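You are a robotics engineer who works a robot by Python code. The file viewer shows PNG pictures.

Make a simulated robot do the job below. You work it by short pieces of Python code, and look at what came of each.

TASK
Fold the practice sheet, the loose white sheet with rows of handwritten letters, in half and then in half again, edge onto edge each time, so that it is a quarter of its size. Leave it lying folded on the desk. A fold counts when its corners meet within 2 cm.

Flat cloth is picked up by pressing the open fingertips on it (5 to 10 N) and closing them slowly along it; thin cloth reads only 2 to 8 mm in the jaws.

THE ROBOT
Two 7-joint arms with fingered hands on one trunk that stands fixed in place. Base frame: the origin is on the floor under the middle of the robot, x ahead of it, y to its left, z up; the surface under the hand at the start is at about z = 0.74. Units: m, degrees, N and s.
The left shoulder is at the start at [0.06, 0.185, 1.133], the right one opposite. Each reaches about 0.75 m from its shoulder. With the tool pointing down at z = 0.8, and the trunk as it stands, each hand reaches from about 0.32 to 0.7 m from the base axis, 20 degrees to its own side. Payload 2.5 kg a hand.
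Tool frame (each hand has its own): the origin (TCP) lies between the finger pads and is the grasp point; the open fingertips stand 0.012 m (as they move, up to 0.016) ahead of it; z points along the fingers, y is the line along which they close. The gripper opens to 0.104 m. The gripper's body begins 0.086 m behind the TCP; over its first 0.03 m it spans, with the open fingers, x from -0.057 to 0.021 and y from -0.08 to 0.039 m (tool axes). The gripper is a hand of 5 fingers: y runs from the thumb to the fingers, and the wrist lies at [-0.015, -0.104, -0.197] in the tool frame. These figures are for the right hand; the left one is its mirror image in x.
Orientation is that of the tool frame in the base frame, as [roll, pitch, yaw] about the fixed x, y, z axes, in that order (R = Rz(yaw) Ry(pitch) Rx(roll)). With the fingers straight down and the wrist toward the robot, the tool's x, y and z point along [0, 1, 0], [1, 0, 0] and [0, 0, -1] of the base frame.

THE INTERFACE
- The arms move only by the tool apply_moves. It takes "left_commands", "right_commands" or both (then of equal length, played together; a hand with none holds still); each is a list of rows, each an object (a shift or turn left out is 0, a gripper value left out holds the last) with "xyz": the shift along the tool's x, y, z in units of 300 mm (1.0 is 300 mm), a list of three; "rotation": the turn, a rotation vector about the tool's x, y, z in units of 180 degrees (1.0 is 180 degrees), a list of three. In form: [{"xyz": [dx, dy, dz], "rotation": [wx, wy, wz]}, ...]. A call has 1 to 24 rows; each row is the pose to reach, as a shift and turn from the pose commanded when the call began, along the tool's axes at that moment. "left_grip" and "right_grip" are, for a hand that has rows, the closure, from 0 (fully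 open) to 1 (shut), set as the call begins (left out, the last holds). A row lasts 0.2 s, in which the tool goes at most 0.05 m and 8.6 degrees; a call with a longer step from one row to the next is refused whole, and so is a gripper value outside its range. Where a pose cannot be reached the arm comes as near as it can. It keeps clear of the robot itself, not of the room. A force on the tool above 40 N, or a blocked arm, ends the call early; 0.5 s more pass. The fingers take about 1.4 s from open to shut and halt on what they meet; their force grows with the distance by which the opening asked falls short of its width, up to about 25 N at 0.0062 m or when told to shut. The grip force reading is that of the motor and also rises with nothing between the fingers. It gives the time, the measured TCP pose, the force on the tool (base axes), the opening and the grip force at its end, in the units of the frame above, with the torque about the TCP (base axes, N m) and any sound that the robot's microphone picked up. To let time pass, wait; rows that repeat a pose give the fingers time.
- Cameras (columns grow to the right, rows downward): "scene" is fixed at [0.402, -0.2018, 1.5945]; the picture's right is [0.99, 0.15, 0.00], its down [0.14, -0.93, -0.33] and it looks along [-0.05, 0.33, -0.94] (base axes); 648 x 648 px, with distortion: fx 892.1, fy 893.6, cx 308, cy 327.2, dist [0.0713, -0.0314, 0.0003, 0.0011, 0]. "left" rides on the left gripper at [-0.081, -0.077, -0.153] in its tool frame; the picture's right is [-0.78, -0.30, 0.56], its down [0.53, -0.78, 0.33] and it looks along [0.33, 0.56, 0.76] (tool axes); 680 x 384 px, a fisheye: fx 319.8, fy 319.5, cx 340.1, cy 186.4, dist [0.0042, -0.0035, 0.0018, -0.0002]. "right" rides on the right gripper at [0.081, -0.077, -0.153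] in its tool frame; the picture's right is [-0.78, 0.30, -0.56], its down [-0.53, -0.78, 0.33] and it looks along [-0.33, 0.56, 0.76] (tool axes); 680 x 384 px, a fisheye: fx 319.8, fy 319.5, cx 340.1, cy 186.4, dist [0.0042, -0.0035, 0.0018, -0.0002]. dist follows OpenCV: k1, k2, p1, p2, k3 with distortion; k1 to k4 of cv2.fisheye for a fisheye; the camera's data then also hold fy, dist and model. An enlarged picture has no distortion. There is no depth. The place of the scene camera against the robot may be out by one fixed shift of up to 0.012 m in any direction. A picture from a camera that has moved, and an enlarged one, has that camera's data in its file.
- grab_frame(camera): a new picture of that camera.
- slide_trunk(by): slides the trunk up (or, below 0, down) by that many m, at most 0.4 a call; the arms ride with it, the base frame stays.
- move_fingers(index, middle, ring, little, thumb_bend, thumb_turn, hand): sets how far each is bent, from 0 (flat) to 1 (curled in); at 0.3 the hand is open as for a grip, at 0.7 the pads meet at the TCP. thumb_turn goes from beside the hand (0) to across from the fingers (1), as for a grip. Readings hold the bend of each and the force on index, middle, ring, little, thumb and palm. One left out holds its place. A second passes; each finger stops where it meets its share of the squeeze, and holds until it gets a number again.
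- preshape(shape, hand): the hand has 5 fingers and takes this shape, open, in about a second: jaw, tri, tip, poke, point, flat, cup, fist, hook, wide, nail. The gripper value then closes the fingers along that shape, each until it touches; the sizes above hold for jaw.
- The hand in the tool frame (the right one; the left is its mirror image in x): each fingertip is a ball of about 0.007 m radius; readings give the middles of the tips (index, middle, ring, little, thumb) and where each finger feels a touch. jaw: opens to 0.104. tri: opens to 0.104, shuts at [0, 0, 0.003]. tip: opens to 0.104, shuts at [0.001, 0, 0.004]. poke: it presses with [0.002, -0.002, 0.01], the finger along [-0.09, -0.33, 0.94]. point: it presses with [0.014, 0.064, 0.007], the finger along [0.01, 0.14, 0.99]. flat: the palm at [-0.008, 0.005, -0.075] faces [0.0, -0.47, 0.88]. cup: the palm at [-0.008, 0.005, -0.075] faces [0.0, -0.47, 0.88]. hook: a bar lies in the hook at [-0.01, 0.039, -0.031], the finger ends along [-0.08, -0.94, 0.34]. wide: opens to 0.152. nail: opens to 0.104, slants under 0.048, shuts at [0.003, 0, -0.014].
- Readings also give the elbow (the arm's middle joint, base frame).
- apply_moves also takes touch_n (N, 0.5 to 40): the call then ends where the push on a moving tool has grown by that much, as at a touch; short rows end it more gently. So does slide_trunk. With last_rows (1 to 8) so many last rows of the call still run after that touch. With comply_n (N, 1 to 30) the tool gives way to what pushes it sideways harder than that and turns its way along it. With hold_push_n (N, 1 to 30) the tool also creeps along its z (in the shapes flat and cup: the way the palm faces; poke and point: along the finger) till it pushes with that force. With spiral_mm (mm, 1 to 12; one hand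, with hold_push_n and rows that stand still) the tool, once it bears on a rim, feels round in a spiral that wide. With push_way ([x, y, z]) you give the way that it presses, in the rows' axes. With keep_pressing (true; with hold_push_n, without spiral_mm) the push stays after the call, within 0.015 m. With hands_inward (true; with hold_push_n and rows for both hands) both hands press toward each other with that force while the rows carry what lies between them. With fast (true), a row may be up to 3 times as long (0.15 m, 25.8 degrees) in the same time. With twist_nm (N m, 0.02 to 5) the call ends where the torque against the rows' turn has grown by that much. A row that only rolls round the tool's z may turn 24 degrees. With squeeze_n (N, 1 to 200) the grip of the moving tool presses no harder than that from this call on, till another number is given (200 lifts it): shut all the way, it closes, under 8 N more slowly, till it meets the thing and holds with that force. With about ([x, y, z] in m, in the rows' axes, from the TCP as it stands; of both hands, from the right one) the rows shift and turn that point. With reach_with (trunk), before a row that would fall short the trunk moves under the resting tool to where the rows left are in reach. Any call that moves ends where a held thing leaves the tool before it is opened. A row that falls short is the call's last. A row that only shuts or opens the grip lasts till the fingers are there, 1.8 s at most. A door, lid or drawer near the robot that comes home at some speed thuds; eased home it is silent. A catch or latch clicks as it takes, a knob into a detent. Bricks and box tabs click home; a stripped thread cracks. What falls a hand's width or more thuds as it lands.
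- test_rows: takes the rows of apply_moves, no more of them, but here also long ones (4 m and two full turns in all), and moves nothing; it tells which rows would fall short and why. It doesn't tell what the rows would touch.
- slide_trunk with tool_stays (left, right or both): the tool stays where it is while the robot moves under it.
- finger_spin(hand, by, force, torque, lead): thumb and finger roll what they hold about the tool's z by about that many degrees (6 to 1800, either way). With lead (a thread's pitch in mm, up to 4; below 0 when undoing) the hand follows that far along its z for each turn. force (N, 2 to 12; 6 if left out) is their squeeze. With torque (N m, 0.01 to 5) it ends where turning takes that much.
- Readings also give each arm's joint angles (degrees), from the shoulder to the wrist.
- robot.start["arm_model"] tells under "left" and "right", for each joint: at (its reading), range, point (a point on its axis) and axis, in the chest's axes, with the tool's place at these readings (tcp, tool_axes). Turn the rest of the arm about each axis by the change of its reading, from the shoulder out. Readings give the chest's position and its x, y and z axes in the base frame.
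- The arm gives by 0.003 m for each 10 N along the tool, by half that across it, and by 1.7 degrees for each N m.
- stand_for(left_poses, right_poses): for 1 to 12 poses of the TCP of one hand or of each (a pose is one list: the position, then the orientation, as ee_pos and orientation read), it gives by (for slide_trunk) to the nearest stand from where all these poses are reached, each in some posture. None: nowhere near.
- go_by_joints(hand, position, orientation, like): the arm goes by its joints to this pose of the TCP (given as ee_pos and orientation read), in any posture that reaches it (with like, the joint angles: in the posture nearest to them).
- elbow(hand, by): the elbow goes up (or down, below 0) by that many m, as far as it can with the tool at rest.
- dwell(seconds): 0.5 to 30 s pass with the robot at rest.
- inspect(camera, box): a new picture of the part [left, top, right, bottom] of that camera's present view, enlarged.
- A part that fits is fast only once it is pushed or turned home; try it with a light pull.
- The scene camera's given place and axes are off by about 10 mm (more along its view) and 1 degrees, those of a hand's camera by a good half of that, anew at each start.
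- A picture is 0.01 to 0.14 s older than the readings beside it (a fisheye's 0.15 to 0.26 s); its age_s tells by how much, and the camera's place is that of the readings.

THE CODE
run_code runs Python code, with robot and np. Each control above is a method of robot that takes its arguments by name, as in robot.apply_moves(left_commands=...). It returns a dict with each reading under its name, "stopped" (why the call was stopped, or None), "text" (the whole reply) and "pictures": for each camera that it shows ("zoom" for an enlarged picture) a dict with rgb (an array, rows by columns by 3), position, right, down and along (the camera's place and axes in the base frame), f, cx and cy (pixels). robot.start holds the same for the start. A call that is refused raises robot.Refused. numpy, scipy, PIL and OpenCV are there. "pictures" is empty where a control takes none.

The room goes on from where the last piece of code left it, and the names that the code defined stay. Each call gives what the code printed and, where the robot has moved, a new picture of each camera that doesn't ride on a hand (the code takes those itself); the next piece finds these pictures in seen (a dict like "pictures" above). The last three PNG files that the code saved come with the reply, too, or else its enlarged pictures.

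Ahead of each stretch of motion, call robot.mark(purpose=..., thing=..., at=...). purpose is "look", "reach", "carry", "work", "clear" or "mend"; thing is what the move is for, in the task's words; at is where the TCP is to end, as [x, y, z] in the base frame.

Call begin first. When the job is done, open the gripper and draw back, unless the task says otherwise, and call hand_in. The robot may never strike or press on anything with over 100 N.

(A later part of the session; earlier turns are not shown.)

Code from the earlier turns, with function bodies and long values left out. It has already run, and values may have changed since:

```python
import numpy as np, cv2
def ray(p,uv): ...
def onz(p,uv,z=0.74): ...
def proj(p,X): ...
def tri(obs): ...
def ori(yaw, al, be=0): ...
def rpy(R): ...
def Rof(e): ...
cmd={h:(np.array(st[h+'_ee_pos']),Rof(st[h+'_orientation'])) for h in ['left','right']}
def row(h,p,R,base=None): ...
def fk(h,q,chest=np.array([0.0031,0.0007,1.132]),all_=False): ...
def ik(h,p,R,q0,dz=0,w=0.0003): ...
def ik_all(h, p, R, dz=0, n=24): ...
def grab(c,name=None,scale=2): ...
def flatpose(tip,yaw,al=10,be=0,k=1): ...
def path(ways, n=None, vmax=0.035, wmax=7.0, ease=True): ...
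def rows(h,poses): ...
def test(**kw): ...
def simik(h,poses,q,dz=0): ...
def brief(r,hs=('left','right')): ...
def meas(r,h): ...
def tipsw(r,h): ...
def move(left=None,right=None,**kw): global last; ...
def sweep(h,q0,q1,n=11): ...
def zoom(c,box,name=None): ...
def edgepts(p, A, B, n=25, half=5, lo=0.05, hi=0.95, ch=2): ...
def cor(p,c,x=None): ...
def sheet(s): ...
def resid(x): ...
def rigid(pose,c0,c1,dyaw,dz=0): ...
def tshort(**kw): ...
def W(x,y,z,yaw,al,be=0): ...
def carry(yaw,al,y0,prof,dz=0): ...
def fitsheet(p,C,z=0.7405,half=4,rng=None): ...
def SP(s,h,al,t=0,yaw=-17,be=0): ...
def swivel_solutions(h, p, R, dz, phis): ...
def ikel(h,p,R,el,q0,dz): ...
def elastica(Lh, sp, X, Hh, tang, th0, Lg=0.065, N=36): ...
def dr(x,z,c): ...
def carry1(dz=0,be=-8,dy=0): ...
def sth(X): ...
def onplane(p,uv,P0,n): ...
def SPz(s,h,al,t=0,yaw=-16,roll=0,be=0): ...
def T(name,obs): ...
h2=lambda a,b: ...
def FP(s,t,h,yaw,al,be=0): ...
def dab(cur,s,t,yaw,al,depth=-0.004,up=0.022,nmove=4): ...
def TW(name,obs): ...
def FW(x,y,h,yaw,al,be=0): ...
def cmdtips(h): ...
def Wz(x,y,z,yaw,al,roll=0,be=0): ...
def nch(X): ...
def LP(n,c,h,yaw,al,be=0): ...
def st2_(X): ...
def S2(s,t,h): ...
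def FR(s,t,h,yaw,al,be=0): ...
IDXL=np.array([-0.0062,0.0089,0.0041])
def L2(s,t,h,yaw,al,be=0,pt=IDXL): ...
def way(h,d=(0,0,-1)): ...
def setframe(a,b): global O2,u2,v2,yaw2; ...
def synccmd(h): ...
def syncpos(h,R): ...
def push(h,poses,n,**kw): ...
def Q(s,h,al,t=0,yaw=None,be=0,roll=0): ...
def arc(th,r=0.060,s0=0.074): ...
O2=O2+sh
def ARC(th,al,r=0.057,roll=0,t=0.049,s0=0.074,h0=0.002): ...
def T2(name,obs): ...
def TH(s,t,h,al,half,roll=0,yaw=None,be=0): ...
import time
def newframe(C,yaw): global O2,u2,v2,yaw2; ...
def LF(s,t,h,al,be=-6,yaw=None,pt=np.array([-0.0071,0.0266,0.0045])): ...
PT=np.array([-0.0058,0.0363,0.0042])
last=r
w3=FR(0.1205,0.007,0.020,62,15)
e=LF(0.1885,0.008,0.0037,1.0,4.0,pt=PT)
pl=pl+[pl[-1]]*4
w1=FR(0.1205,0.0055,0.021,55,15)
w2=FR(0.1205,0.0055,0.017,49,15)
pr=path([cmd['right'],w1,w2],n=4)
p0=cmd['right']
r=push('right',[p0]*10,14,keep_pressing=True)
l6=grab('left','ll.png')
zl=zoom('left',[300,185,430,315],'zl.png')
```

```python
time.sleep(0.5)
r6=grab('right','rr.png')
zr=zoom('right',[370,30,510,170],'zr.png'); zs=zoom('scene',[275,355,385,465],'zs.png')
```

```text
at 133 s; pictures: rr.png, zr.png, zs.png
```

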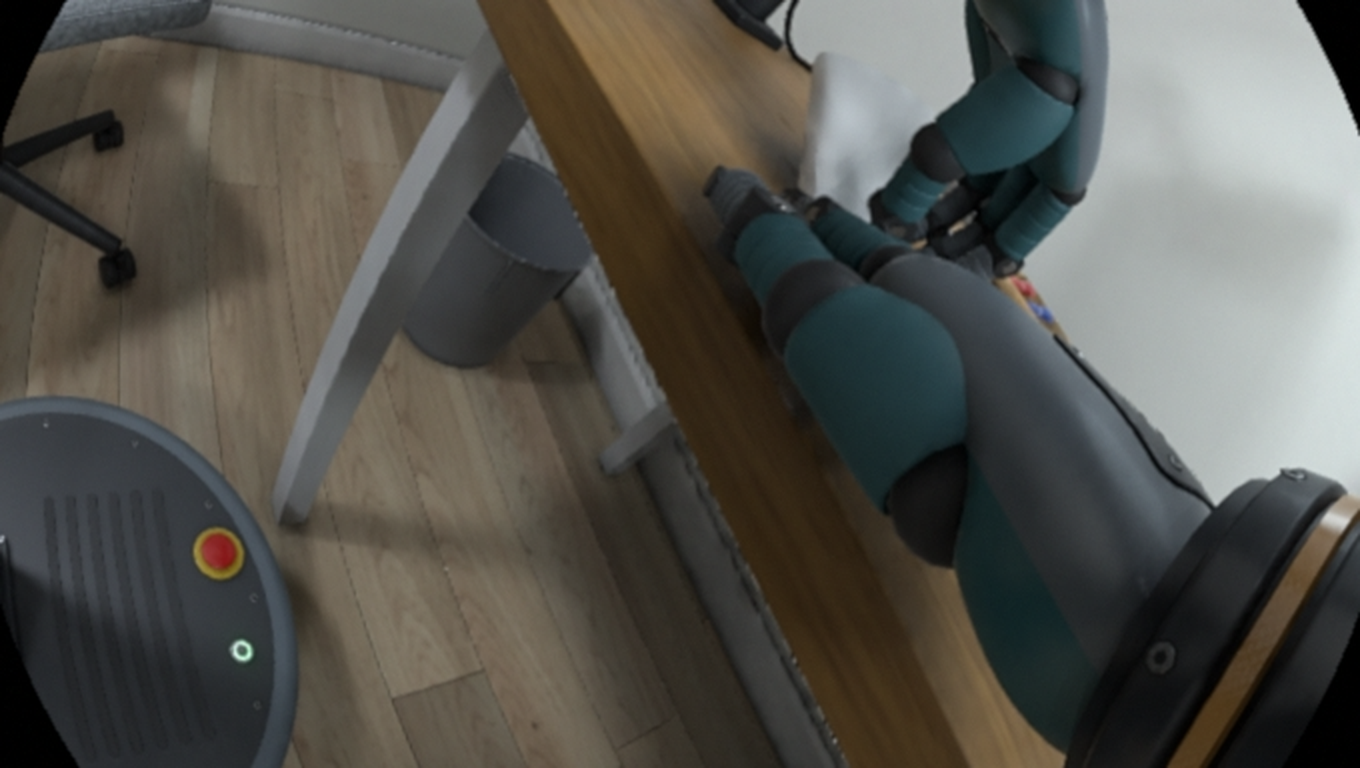

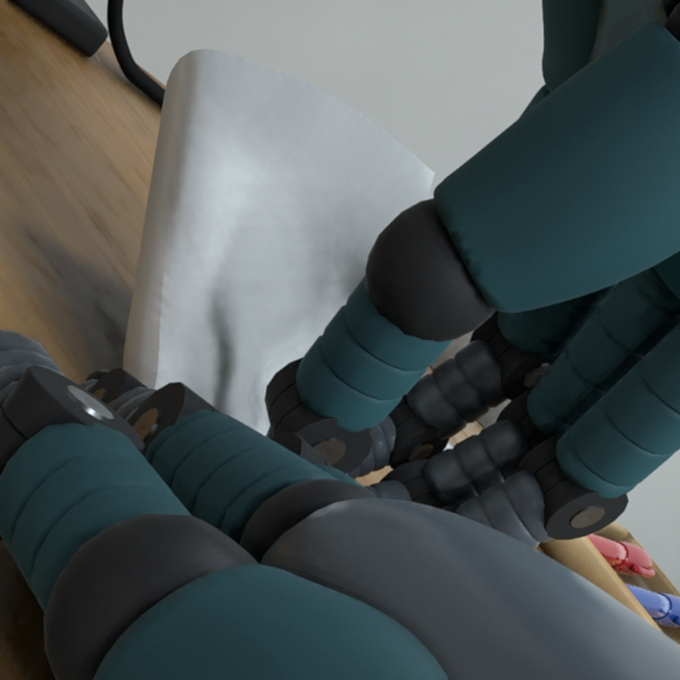

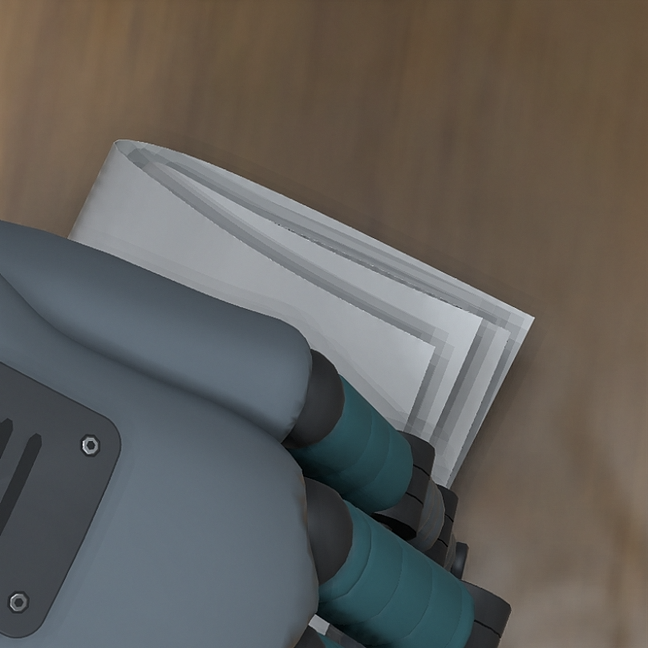

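```python
zr_,zs_,l6c=cor(zr,'right'),cor(zs,'scene'),cor(l6,'left')
T2('hinge left',[(zr_,(188,53)),(zs_,(116,143)),(l6c,h2(452,659))])
T2('top corner',[(zr_,(434,174)),(zs_,(434,347))])
print(st2_(onz(zs_,(534,318),O2[2]+0.005)),st2_(onz(zs_,(534,318),O2[2]+0.02)))
zl_=cor(zl,'left')
for uv,hh in (((322,583),0.002),((240,607),0.003),((120,640),0.006),((10,678),0.010),((252,55),0.002),((218,65),0.008),((372,437),0.003)): print(uv,st2_(onz(zl_,uv,O2[2]+hh)))
print(last['right_fingertips'])
```

```text
hinge left [122.9  92.   47.8] [0.4 0.2 0.5]
top corner [184.2  77.6  64.8] [0.2 0.2]
[[192.8 103.9   5. ]] [[193.8  99.9  20. ]]
(322, 583) [[115.9  14.9   2. ]]
(240, 607) [[117.9  26.4   3. ]]
(120, 640) [[120.7  43.1   6. ]]
(10, 678) [[122.1  58.7  10. ]]
(252, 55) [[184.2  -1.9   2. ]]
(218, 65) [[181.9   0.5   8. ]]
(372, 437) [[127.7   1.2   3. ]]
[[0.0119, 0.0971, -0.0251], [-0.0094, 0.1071, -0.0205], [-0.0328, 0.0979, -0.024], [-0.055, 0.0748, -0.0374], [0.04, 0.0567, -0.0468]]
at 133 s; pictures: none, as the robot has not moved
```

```python
w1=LF(0.1915,0.007,0.014,0,3,pt=PT);w2=LF(0.200,0.007,0.035,-3,0,yaw=yaw2-3,pt=PT);w3=LF(0.190,0.012,0.080,-6,-3,yaw=-25,pt=PT)
pl=path([cmd['left'],w1,w2,w3],n=7)
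print(tshort(left=pl))
TL=np.array(last['left_fingertips'])
for P,R in pl: print(st2_(P+TL@R.T)[[0,4]].tolist())
robot.mark(purpose='clear',thing='practice sheet',at=list(map(float,w3[0])))
r=move(left=pl)
print(st2_(tipsw(r,'right')))
time.sleep(0.4)
l6=grab('left','ll.png')
zr=zoom('right',[370,10,510,150],'zr.png'); zl=zoom('left',[310,200,490,380],'zl.png')
```

```text
every row is in reach
[[192.0, 5.6, 13.1], [152.2, 10.3, 16.7]]
[[196.6, 5.9, 23.1], [156.9, 11.3, 27.5]]
[[200.8, 5.7, 34.2], [161.5, 12.5, 39.5]]
[[200.1, 5.2, 46.7], [161.2, 13.5, 52.8]]
[[198.0, 6.5, 59.3], [159.5, 16.2, 65.9]]
[[194.8, 8.6, 70.8], [156.6, 19.4, 77.8]]
[[190.7, 10.5, 80.5], [152.9, 22.3, 87.8]]
t 134.7 stopped stopped in row 4 (left hand): the held thing left the tool; the commanded pose is now the measured one
left [0.3479, -0.0533, 0.7726] [-178.6, -1.4, 72.9] F [-0.4, 0.2, 0.3] T [-0.03, 0.0, 0.0] w 0.0239 g 0.1 ff [0.0, 0.1, 0.0, 0.1, 0.0, 0.1] q [43.2, 15.7, -92.0, 103.1, 7.7, -78.3, 76.8]
right [0.239, -0.1148, 0.6939] [162.5, 0.3, 139.1] F [-2.9, -0.9, 11.7] T [0.79, -0.96, 0.13] w 0.0 g 0.1 ff [0.0, 0.1, 0.1, 0.0, 0.1, 0.0] q [-32.4, 34.9, -19.7, 102.8, -94.4, 19.0, 100.5]
["left joints allow a turn about the tool's z of: [60.0, -60.0]", 'chest position: [-0.0009, -0.0011, 1.1945]', 'stopped in row 4 (left hand): the held thing left the tool; the commanded pose is now the measured one']
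[[ 95.7   8.6   7.8]
 [121.2   8.7   8.2]
 [137.1 -10.8   8.3]
 [145.3 -42.7  13.1]
 [ 50.9 -19.9  16.2]]
at 135 s; pictures: scene, ll.png, zr.png, zl.png
```

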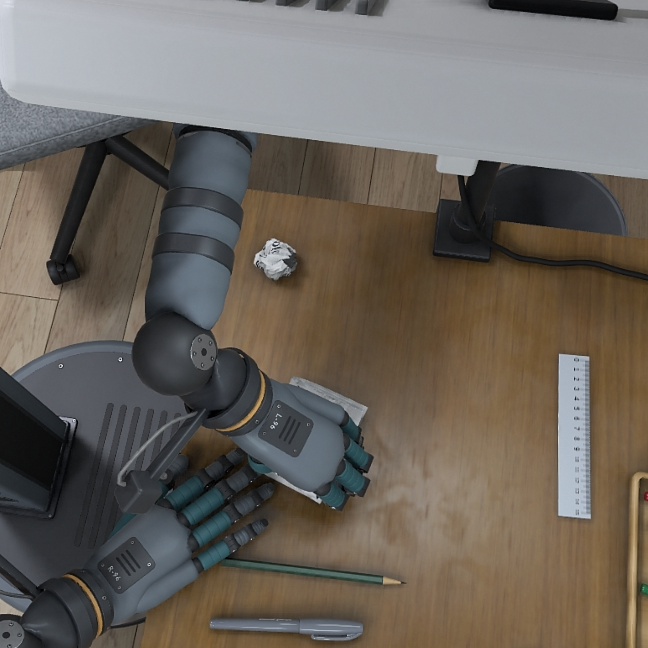

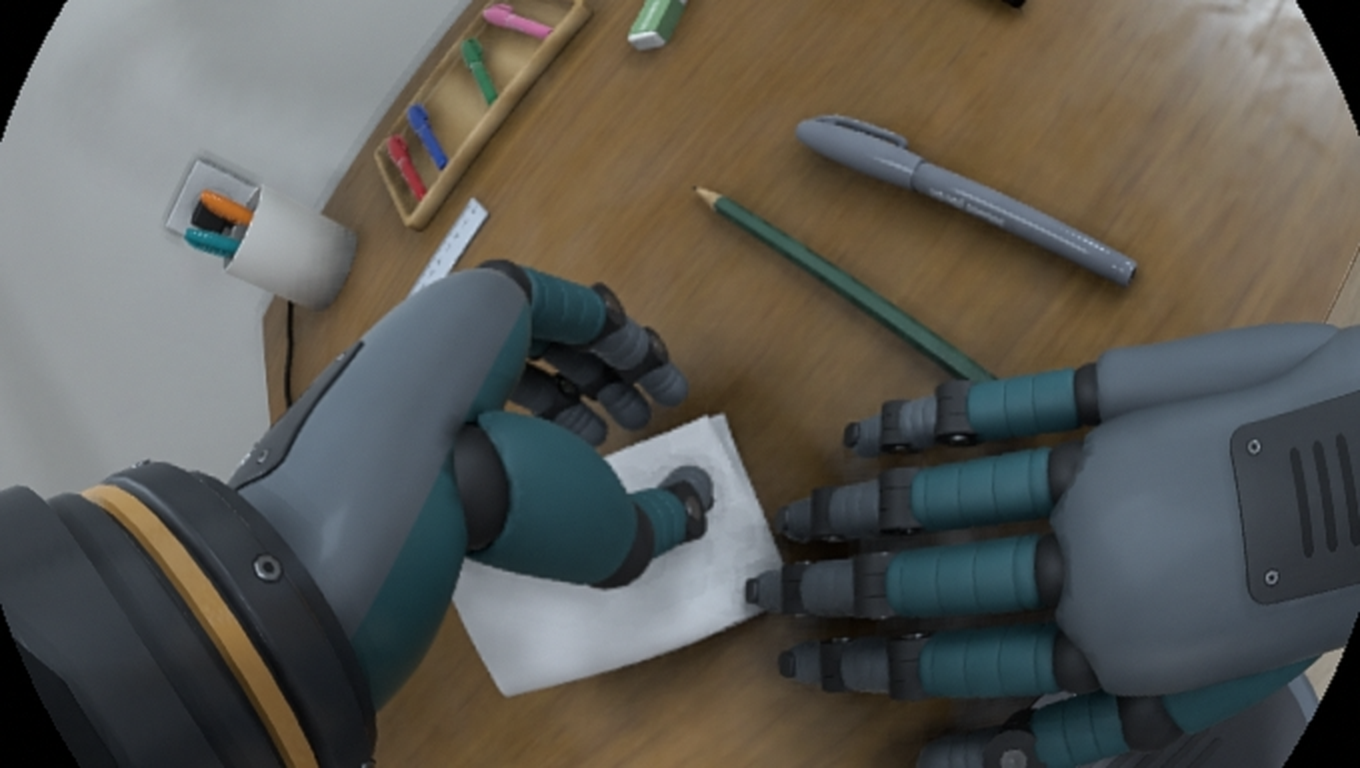

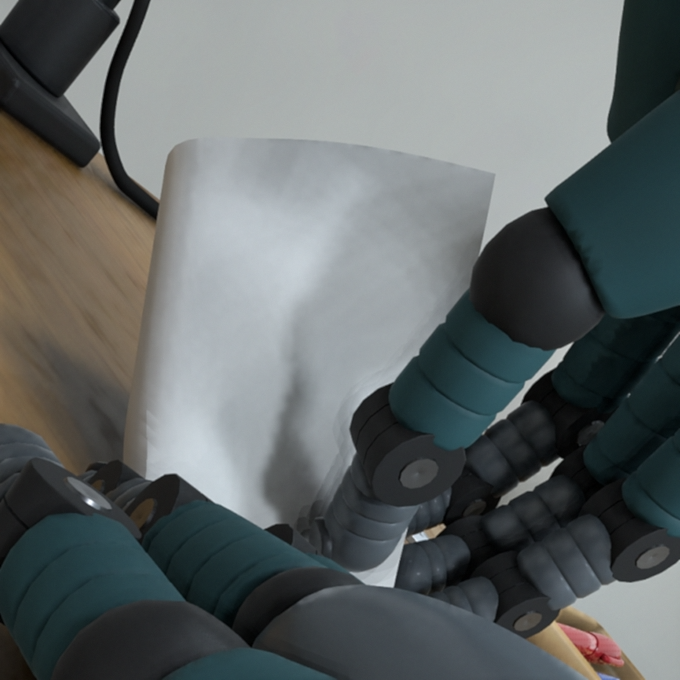

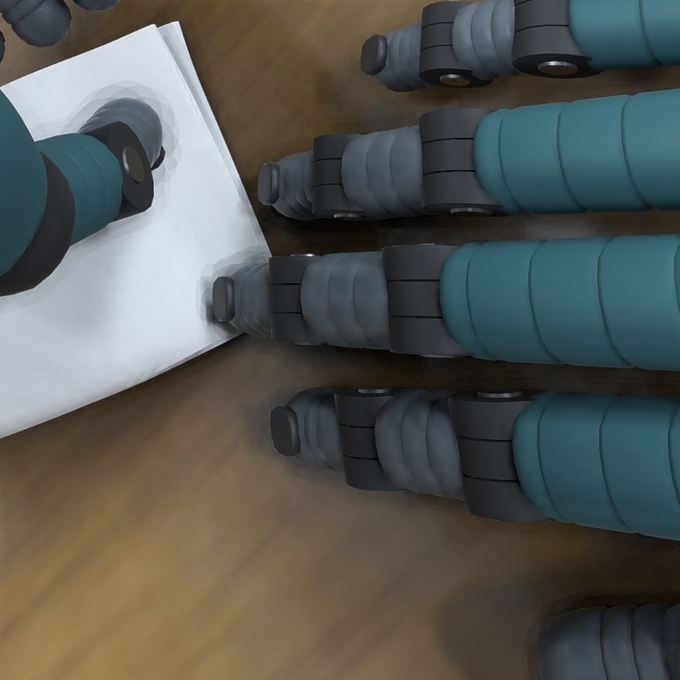

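```python
print([l for l in last['text'].split('\n') if 'pressing' in l]);syncpos('left',cmd['left'][1])
Pr,Rr=meas(last,'right');camR=Pr+Rr@np.array([0.081,-0.077,-0.153]);wrR=Pr+Rr@np.array([-0.015,-0.104,-0.197])
print('right cam',camR,st2_(camR),'wrist',st2_(wrR))
TL=np.array(last['left_fingertips']);print(TL, IDXL)
for nm,pt in (('open',PT),('shut',IDXL)):
  for yw,al in ((-30,-5),(-30,-12),(-25,-12)):
    P,R=LF(0.120,0.027,0.008,al,-4,yaw=yw,pt=pt);c=P+R@np.array([-0.081,-0.077,-0.153])
    P2,R2=LF(0.123,0.100,0.008,al,-4,yaw=yw,pt=pt)
    print(nm,yw,al,'cam',st2_(c),round(np.linalg.norm(c-camR),3),tshort(left=[(P+[0,0,0.06],R),(P,R),(P2,R2)]))
    if nm=='open':print(st2_(P+TL@R.T).tolist())
zr_,zl_,l6c=cor(zr,'right'),cor(zl,'left'),cor(l6,'left')
T2('hinge left',[(zr_,(176,146)),(l6c,h2(507,694))])
for uv,hh in (((243,336),0.002),((200,352),0.003),((160,372),0.006),((178,22),0.002),((154,24),0.010)): print(uv,st2_(onz(zl_,uv,O2[2]+hh)))
```

```text
['right_still pressing with: 14']
right cam [ 0.0991 -0.1516  0.8162] [[ -55.1 -146.    77. ]] wrist [[  14.6 -222.4  111.4]]
[[-0.0073  0.0365  0.0042]
 [ 0.0102  0.0369  0.0036]
 [ 0.0272  0.0374 -0.0004]
 [ 0.043   0.0399 -0.0121]
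 [-0.0023 -0.0031  0.0001]] [-0.0062  0.0089  0.0041]
open -30 -5 cam [[  8.   -9.3 179.3]] 0.182 every row is in reach
[[119.8, 25.5, 8.1], [124.7, 42.3, 7.4], [129.8, 58.8, 10.2], [137.4, 73.9, 20.5], [83.4, 40.7, 15.3]]
open -30 -12 cam [[ 28.6 -13.9 190.1]] 0.193 every row is in reach
[[119.8, 25.5, 8.1], [124.7, 42.3, 7.3], [130.4, 58.6, 10.0], [139.3, 73.4, 19.8], [84.6, 40.7, 19.9]]
open -25 -12 cam [[ 32.5 -21.7 190.1]] 0.189 every row is in reach
[[119.9, 25.5, 8.1], [123.4, 42.6, 7.3], [127.6, 59.4, 10.0], [135.1, 74.9, 19.8], [83.6, 37.6, 19.9]]
shut -30 -5 cam [[ 34.5 -16.  176.8]] 0.187 every row is in reach
shut -30 -12 cam [[ 54.5 -20.6 184.3]] 0.198 every row is in reach
shut -25 -12 cam [[ 58.9 -26.2 184.3]] 0.197 every row is in reach
hinge left [121.6  94.   49.5] [1. 1.]
(243, 336) [[120.2  17.4   2. ]]
(200, 352) [[121.3  27.7   3. ]]
(160, 372) [[121.1  36.7   6. ]]
(178, 22) [[190.6   0.8   2. ]]
(154, 24) [[189.3   3.5  10. ]]
at 135 s; pictures: scene
```

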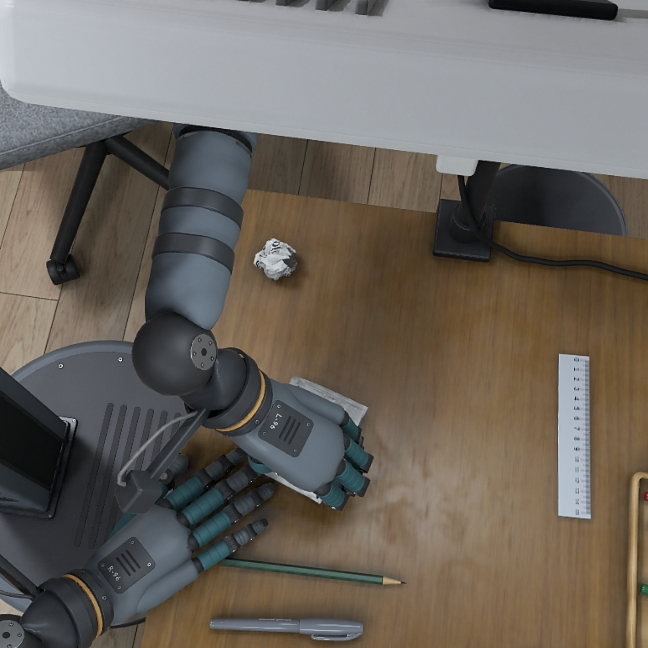

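```python
w1=LF(0.200,0.008,0.060,-4,-1,yaw=-19,pt=PT);w2=LF(0.165,0.020,0.072,-6,-3,yaw=-24,pt=PT);w3=LF(0.126,0.030,0.050,-7,-4,yaw=-29,pt=PT);w4=LF(0.1228,0.030,0.013,-7,-4,yaw=-29,pt=PT)
pl=path([cmd['left'],w1,w2,w3,w4],n=12)
print(tshort(left=pl))
for P,R in pl: print(st2_(P+TL@R.T)[[0,2,4]].tolist())
robot.mark(purpose='reach',thing='practice sheet',at=list(map(float,w4[0])))
r=move(left=pl)
print(st2_(tipsw(r,'left')));print(st2_(tipsw(r,'right')))
time.sleep(0.4)
l6=grab('left','ll.png')
zr=zoom('right',[370,20,510,160],'zr.png'); zs=zoom('scene',[235,360,385,510],'zs.png')
```

```text
every row is in reach
[[199.4, 6.0, 38.3], [201.8, 40.3, 43.3], [160.2, 12.4, 44.0]]
[[200.3, 6.3, 50.3], [203.1, 40.7, 54.8], [161.3, 13.2, 56.4]]
[[200.1, 6.5, 59.5], [203.5, 40.9, 63.5], [161.3, 14.0, 66.3]]
[[193.4, 8.9, 65.9], [197.7, 43.3, 69.3], [154.9, 17.5, 73.1]]
[[177.2, 14.7, 70.8], [182.7, 48.9, 73.8], [139.1, 24.7, 78.5]]
[[161.4, 19.5, 71.7], [168.3, 53.5, 74.3], [123.8, 31.1, 79.8]]
[[145.1, 24.0, 66.6], [153.3, 57.7, 68.9], [108.1, 37.0, 74.8]]
[[131.1, 27.6, 57.7], [140.3, 61.1, 59.8], [94.5, 41.7, 66.1]]
[[125.4, 28.4, 48.2], [135.1, 61.8, 50.2], [89.0, 43.1, 56.8]]
[[123.8, 28.4, 37.2], [133.5, 61.8, 39.2], [87.4, 43.1, 45.7]]
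[[122.9, 28.5, 24.9], [132.5, 61.8, 27.0], [86.5, 43.1, 33.5]]
[[122.6, 28.5, 13.1], [132.2, 61.9, 15.1], [86.2, 43.1, 21.6]]
t 137.6 stopped None
left [0.2877, -0.0051, 0.762] [-173.3, 3.8, 61.0] F [0.8, 1.5, 3.5] T [-0.01, -0.17, 0.07] w 0.0239 g 0.1 ff [0.0, 0.0, 0.1, 0.0, 0.1, 0.0] q [39.9, 31.8, -93.1, 116.3, 12.2, -67.0, 67.4]
right [0.2412, -0.1128, 0.6944] [162.1, 0.5, 139.0] F [-1.2, 0.2, 14.6] T [1.01, -1.12, 0.09] w 0.0 g 0.1 ff [0.1, 0.2, 0.1, 0.0, 0.0, 0.0] q [-32.4, 34.7, -19.6, 102.5, -92.4, 18.9, 98.4]
["left joints allow a turn about the tool's z of: [50.0, -70.0]", 'chest position: [0.0001, -0.0, 1.1957]']
[[120.8  29.3  14.9]
 [124.9  47.4  13.6]
 [130.5  63.   16.9]
 [138.   77.8  27.3]
 [ 84.4  43.8  23.2]]
[[ 96.9  10.    7.2]
 [122.6   9.4   7. ]
 [138.5  -8.6   9.5]
 [146.6 -40.6  14.3]
 [ 52.2 -17.6  16.8]]
at 138 s; pictures: scene, ll.png, zr.png, zs.png
```

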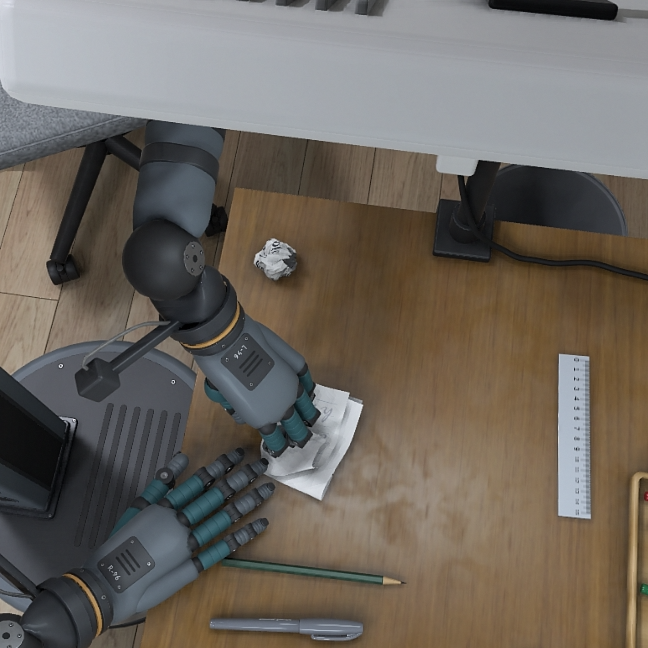

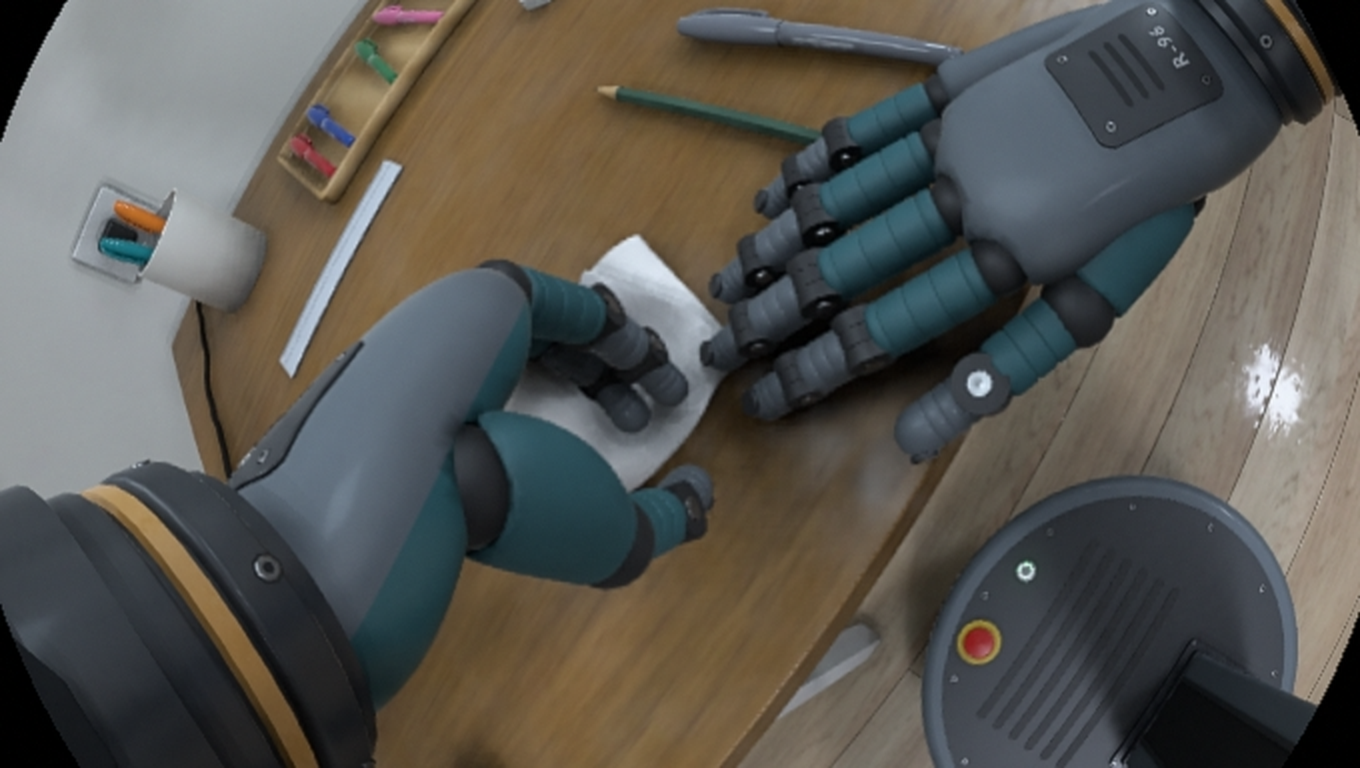

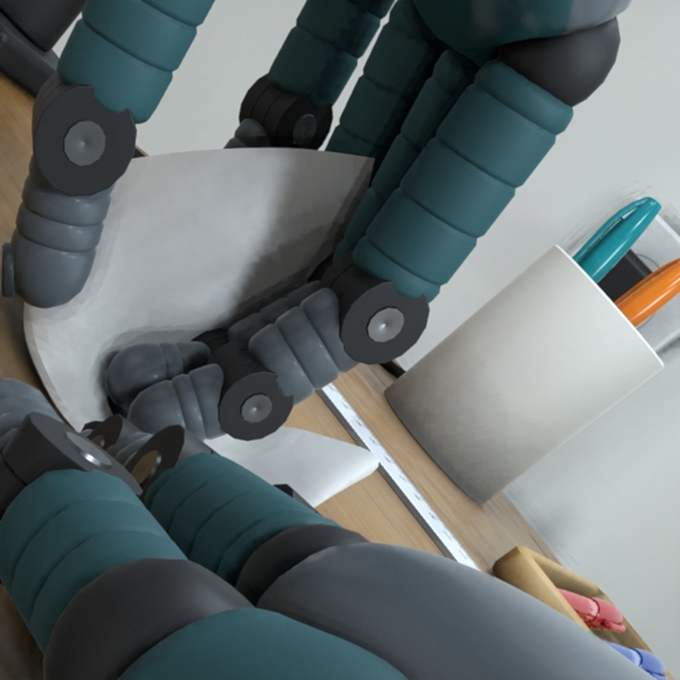

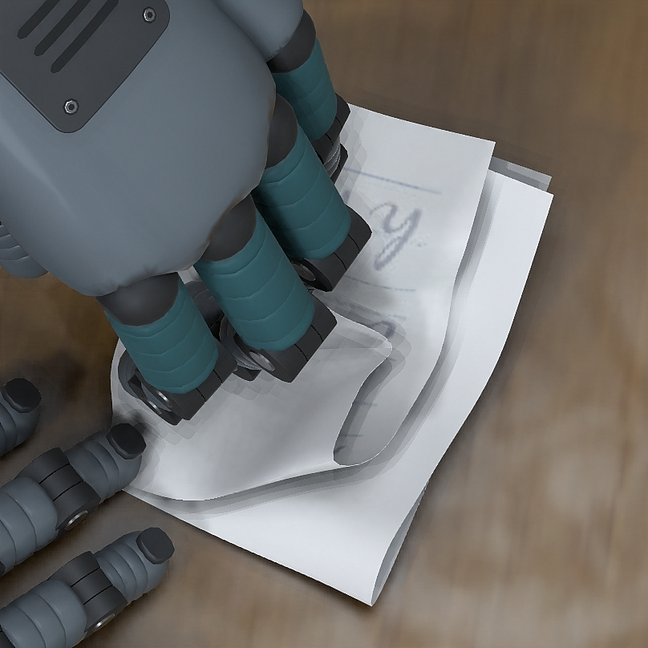

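```python
zl=zoom('left',[240,100,400,260],'zl.png'); r6=grab('right','rr.png'); zs2=zoom('scene',[270,400,350,480],'zs2.png')
zr_,zs_=cor(zr,'right'),cor(zs,'scene')
T2('top right corner',[(zr_,(377,468)),(zs_,(333,463))])
T2('?',[(zr_,(377,468)),(zs_,(390,347))])
print(st2_(onz(zs_,(372,606),O2[2]+0.003)),st2_(onz(zs_,(553,195),O2[2]+0.003)),st2_(onz(zs_,(494,142),O2[2]+0.03)))
```

```text
top right corner [170.7  25.   33.1] [0.4 0.4]
? [178.   43.9  33.3] [10.7 10.7]
[[189.    4.5   3. ]] [[188.6 107.1   3. ]] [[173.8 105.7  30. ]]
at 138 s; pictures: zl.png, rr.png, zs2.png
```

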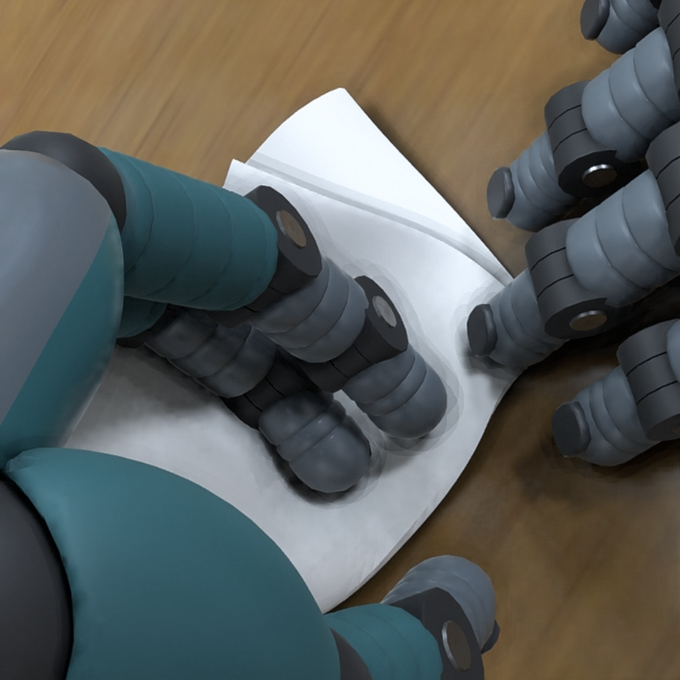

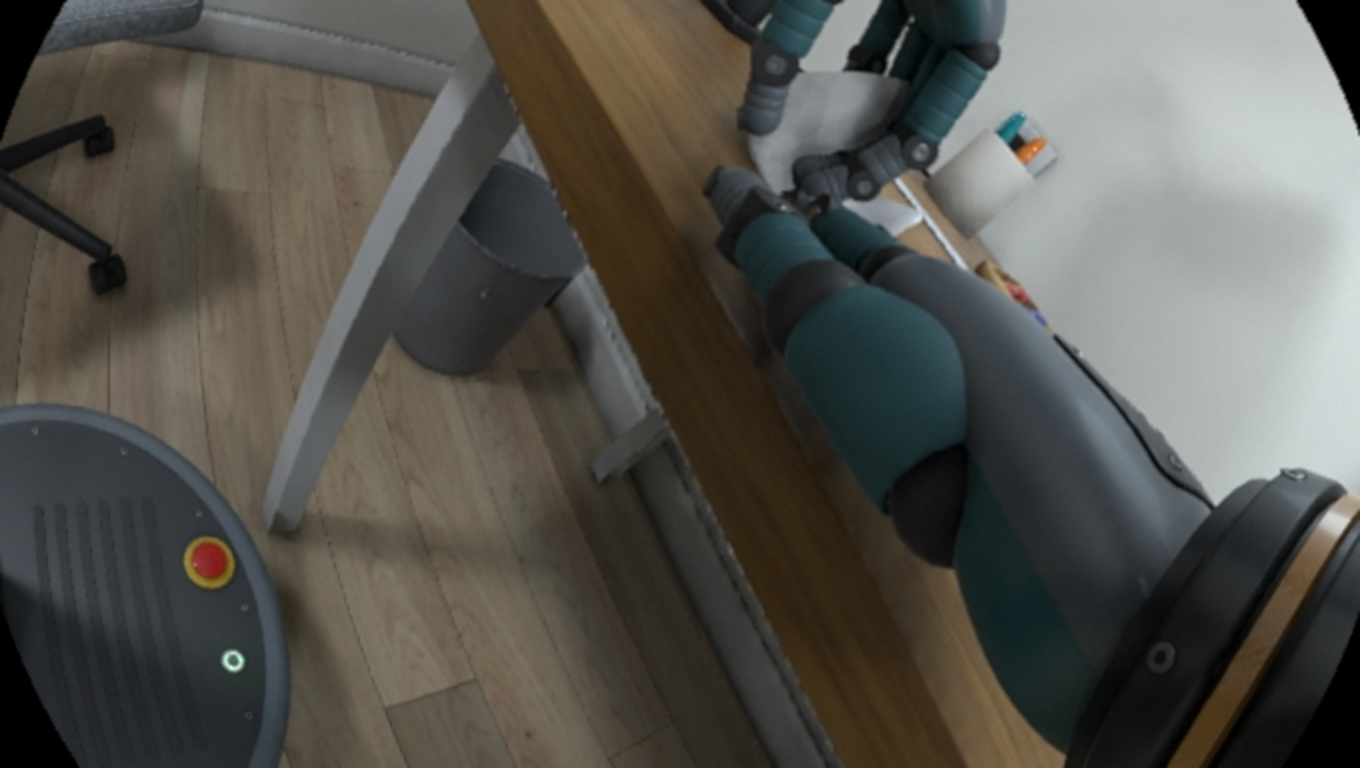

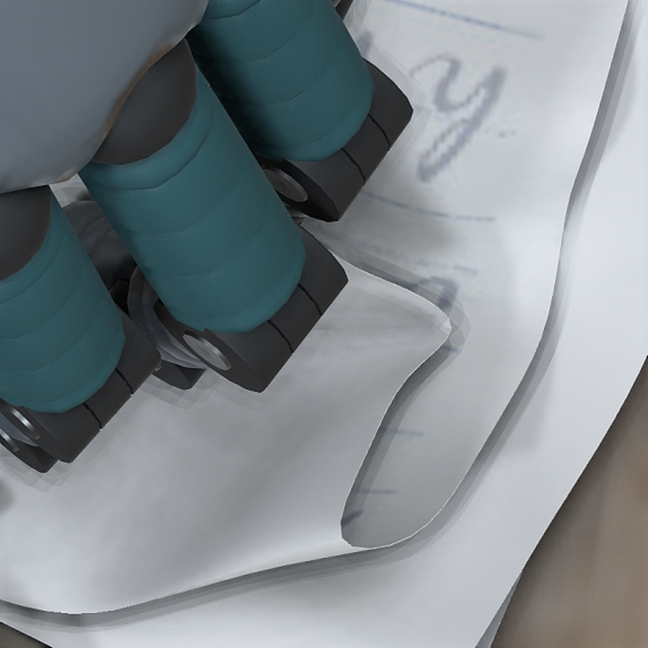

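```python
w1=LF(0.128,0.030,0.035,-7,-4,yaw=-29,pt=PT);w2=LF(0.160,0.030,0.070,-7,-4,yaw=-29,pt=PT);w3=LF(0.190,0.034,0.115,-7,-4,yaw=-29,pt=PT)
pl=path([cmd['left'],w1,w2,w3],n=9)
print(tshort(left=pl))
robot.mark(purpose='mend',thing='practice sheet',at=list(map(float,w3[0])))
r=move(left=pl)
print(st2_(tipsw(r,'left')));print(st2_(tipsw(r,'right')))
time.sleep(0.5)
l6=grab('left','ll.png')
zr=zoom('right',[370,10,510,150],'zr.png'); zs=zoom('scene',[235,360,385,510],'zs.png')
```

```text
every row is in reach
t 139.8 stopped None
left [0.3533, -0.0194, 0.8632] [-172.9, 4.0, 60.9] F [0.6, 0.6, -0.2] T [-0.03, 0.0, 0.0] w 0.0239 g 0.1 ff [0.0, 0.1, 0.0, 0.0, 0.0, 0.1] q [55.1, 28.9, -82.3, 118.4, 35.2, -76.1, 59.7]
right [0.2418, -0.1132, 0.6966] [162.1, 0.4, 139.0] F [-0.9, 1.4, 14.2] T [0.92, -1.04, 0.11] w 0.0 g 0.1 ff [0.0, 0.0, 0.0, 0.0, 0.0, 0.1] q [-32.5, 34.8, -19.6, 102.7, -92.8, 19.0, 98.9]
["left joints allow a turn about the tool's z of: [200.0, -120.0]", 'chest position: [0.0001, -0.0003, 1.1961]']
[[187.8  32.8 115.9]
 [191.4  50.1 113.9]
 [196.8  65.6 117.7]
 [205.2  81.3 128.1]
 [151.4  47.4 124.4]]
[[ 97.6   9.8   9.4]
 [121.9  10.8   7.5]
 [139.2  -8.9  11.7]
 [147.4 -40.9  16.4]
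 [ 53.  -17.9  19.1]]
at 140 s; pictures: scene, ll.png, zr.png, zs.png
```

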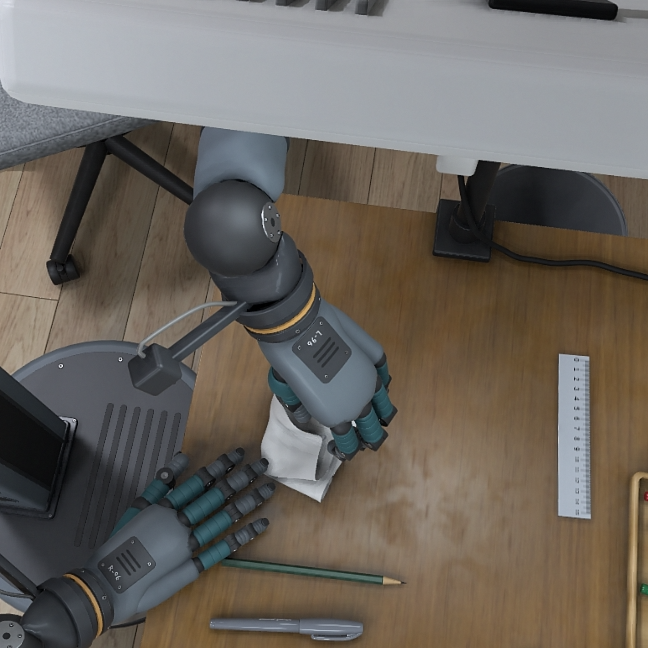

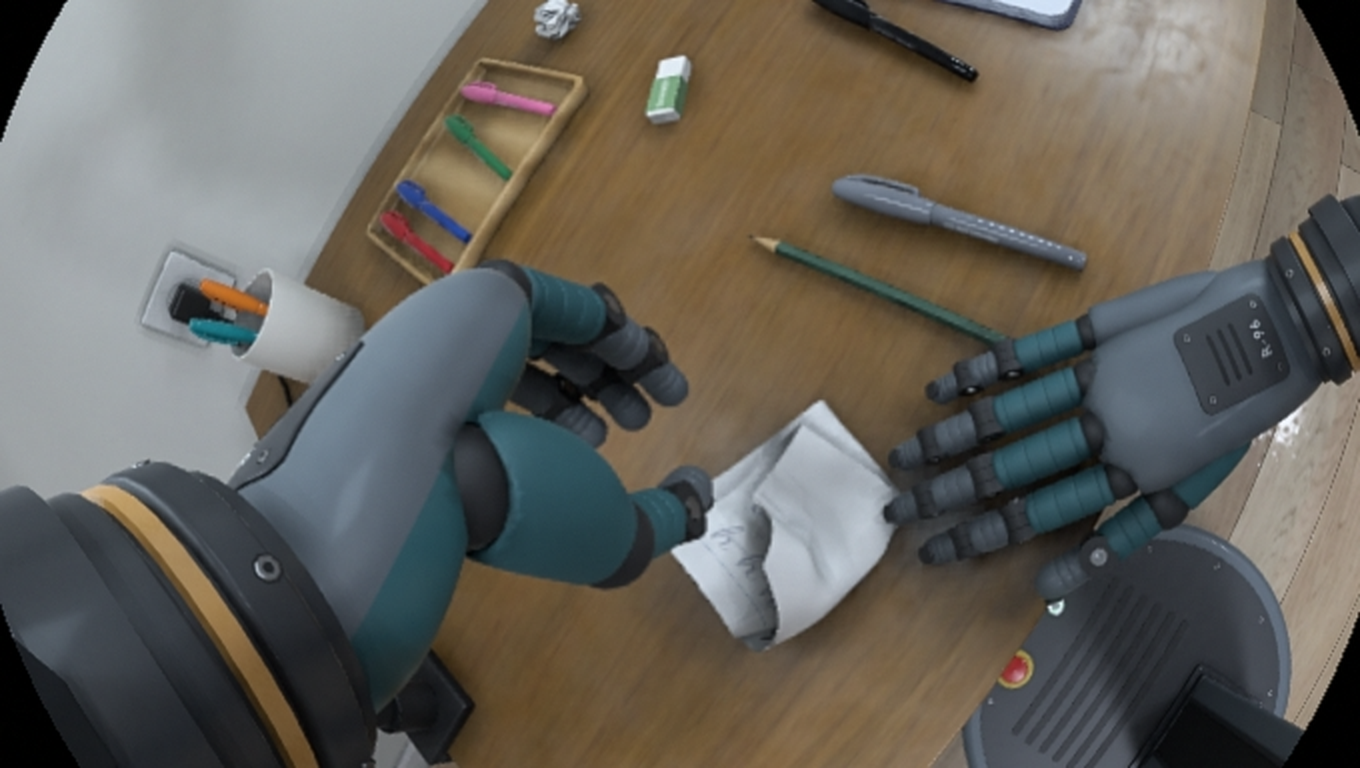

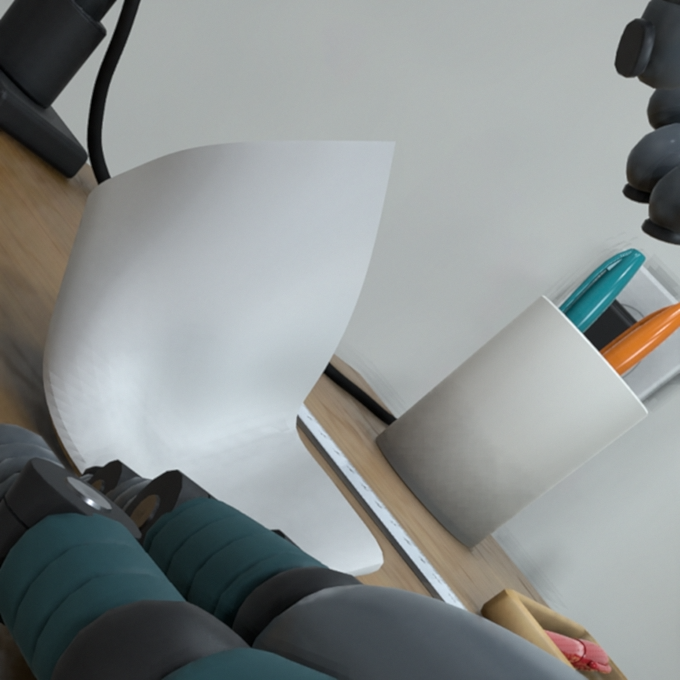

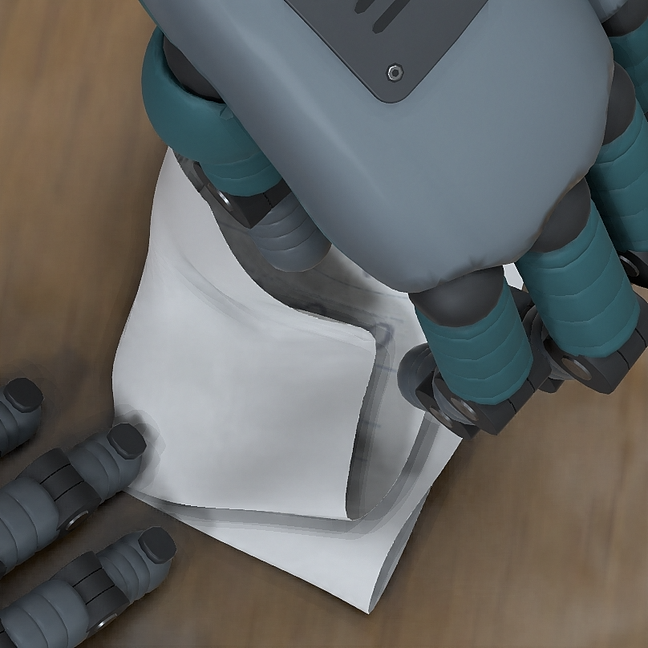

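```python
zl=zoom('left',[325,190,465,330],'zl.png')
zr_,zs_,zl_=cor(zr,'right'),cor(zs,'scene'),cor(zl,'left')
```

```text
at 140 s; pictures: zl.png
```

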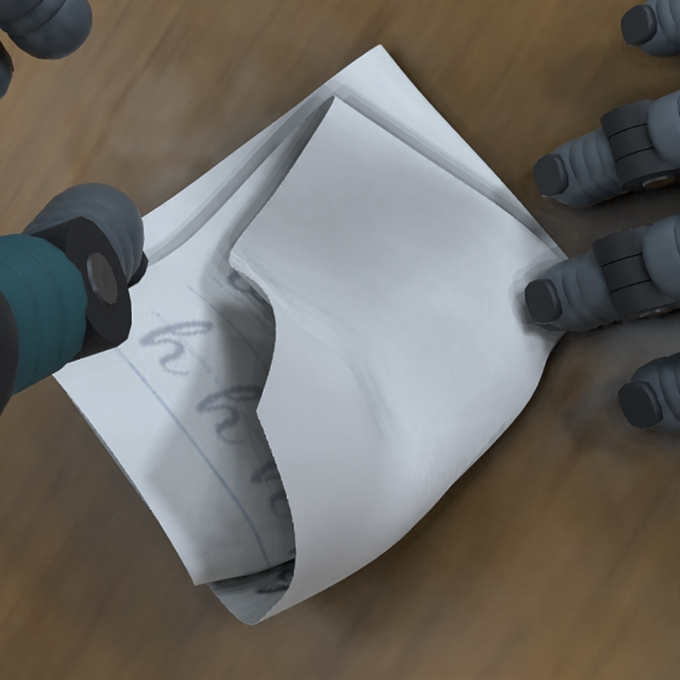

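```python
T2('outer left corner',[(zr_,(395,141)),(zl_,(257,410))])
T2('top right corner',[(zr_,(381,568)),(zl_,(335,96)),(zs_,(349,519))])
T2('bend at far edge',[(zr_,(297,422)),(zl_,(231,260)),(zs_,(374,335))])
T2('low far right',[(zl_,(381,45)),(zs_,(370,613))])
T2('hinge left outer',[(zr_,(92,190)),(zl_,(258,623))])
T2('left edge mid',[(zr_,(200,147)),(zl_,(296,545))])
for uv,hh in (((560,340),0.002),((532,395),0.004),((450,487),0.005),((385,552),0.005),((196,585),0.006),((55,376),0.008)): print(uv,st2_(onz(zl_,uv,O2[2]+hh)))
for uv,hh in (((114,380),0.003),((125,325),0.005),((147,240),0.008),((168,150),0.008)): print(uv,st2_(onz(zs_,uv,O2[2]+hh)))
```

```text
outer left corner [129.   54.4  80.5] [0.3 0.3]
top right corner [178.2  15.3  28.2] [0.5 0.8 0.7]
bend at far edge [166.8  53.4  32.7] [0.9 1.3 1. ]
low far right [188.9   2.4   1.1] [0.8 0.8]
hinge left outer [110.6  91.2  35.8] [0.6 0.6]
left edge mid [111.8  71.2  56.5] [1.6 1.6]
(560, 340) [[117.  17.   2.]]
(532, 395) [[112.5  28.5   4. ]]
(450, 487) [[109.4  53.1   5. ]]
(385, 552) [[108.2  72.    5. ]]
(196, 585) [[127.2 109.2   6. ]]
(55, 376) [[181.8 108.6   8. ]]
(114, 380) [[115.2  27.    3. ]]
(125, 325) [[112.3  39.1   5. ]]
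(147, 240) [[108.9  58.5   8. ]]
(168, 150) [[104.3  79.6   8. ]]
at 140 s; pictures: none, as the robot has not moved
```

```python
hf=0.0278;yw=-20
def THp(s,t,h,al,be=-3,yaw=yw): return TH(s,t,h,al,hf,0,yaw,be)
ways=[cmd['left'],THp(0.134,0.024,0.108,2),THp(0.130,0.024,0.052,7),THp(0.140,0.048,0.031,7),THp(0.152,0.072,0.019,6),THp(0.160,0.088,0.0135,5)]
pl=path(ways,n=18)
print(tshort(left=pl))
TG=np.array([[-0.007,0.028,0.0045],[0.011,0.028,0.004],[0.0276,0.0286,-0.0005],[0.0423,0.031,-0.012],[0,-0.0278,0.0034]])
for P,R in pl: print(st2_(P+TG@R.T)[[0,2,3,4]].tolist())
```

```text
every row is in reach
[[183.4, 30.2, 116.1], [191.9, 64.0, 118.7], [198.7, 78.3, 128.9], [130.9, 49.4, 122.4]]
[[185.1, 25.5, 115.9], [192.7, 59.5, 118.7], [198.9, 74.0, 129.1], [131.9, 43.3, 121.1]]
[[186.7, 21.0, 115.3], [193.2, 55.2, 118.2], [198.7, 69.8, 128.7], [132.9, 37.2, 119.1]]
[[188.0, 16.9, 114.0], [193.4, 51.3, 117.1], [198.2, 66.2, 127.7], [133.7, 31.5, 116.4]]
[[188.9, 14.0, 112.1], [193.2, 48.5, 115.3], [197.3, 63.5, 126.0], [134.2, 26.9, 113.0]]
[[189.2, 12.6, 109.6], [192.6, 47.2, 112.8], [196.0, 62.3, 123.6], [134.1, 24.3, 108.9]]
[[188.6, 12.6, 104.5], [191.5, 47.3, 107.7], [194.3, 62.5, 118.5], [133.5, 23.6, 102.2]]
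[[187.4, 12.6, 92.4], [190.0, 47.3, 95.6], [192.6, 62.4, 106.5], [132.3, 23.3, 88.6]]
[[186.0, 12.5, 76.9], [188.7, 47.2, 80.1], [191.0, 62.4, 91.0], [131.0, 23.3, 72.0]]
[[185.0, 12.6, 62.5], [187.8, 47.3, 65.8], [190.0, 62.5, 76.7], [130.2, 23.7, 56.7]]
[[185.5, 14.9, 52.5], [188.4, 49.7, 55.7], [190.6, 64.8, 66.7], [130.8, 26.2, 46.3]]
[[189.5, 24.6, 44.3], [192.3, 59.3, 47.5], [194.5, 74.5, 58.5], [134.7, 35.8, 38.0]]
[[194.3, 35.7, 37.4], [197.1, 70.4, 40.7], [199.3, 85.5, 51.6], [139.5, 46.8, 31.3]]
[[198.7, 44.7, 31.8], [201.5, 79.4, 35.0], [203.7, 94.6, 45.9], [143.8, 55.9, 26.0]]
[[203.2, 53.6, 27.1], [206.1, 88.3, 30.3], [208.4, 103.4, 41.2], [148.4, 64.8, 21.7]]
[[207.5, 61.9, 23.2], [210.4, 96.6, 26.4], [212.8, 111.8, 37.3], [152.6, 73.1, 18.1]]
[[211.4, 69.6, 19.9], [214.3, 104.3, 23.1], [216.9, 119.5, 34.0], [156.5, 80.9, 15.3]]
[[215.0, 76.7, 17.2], [218.0, 111.4, 20.4], [220.6, 126.5, 31.3], [160.0, 88.0, 13.1]]
at 140 s; pictures: scene
```

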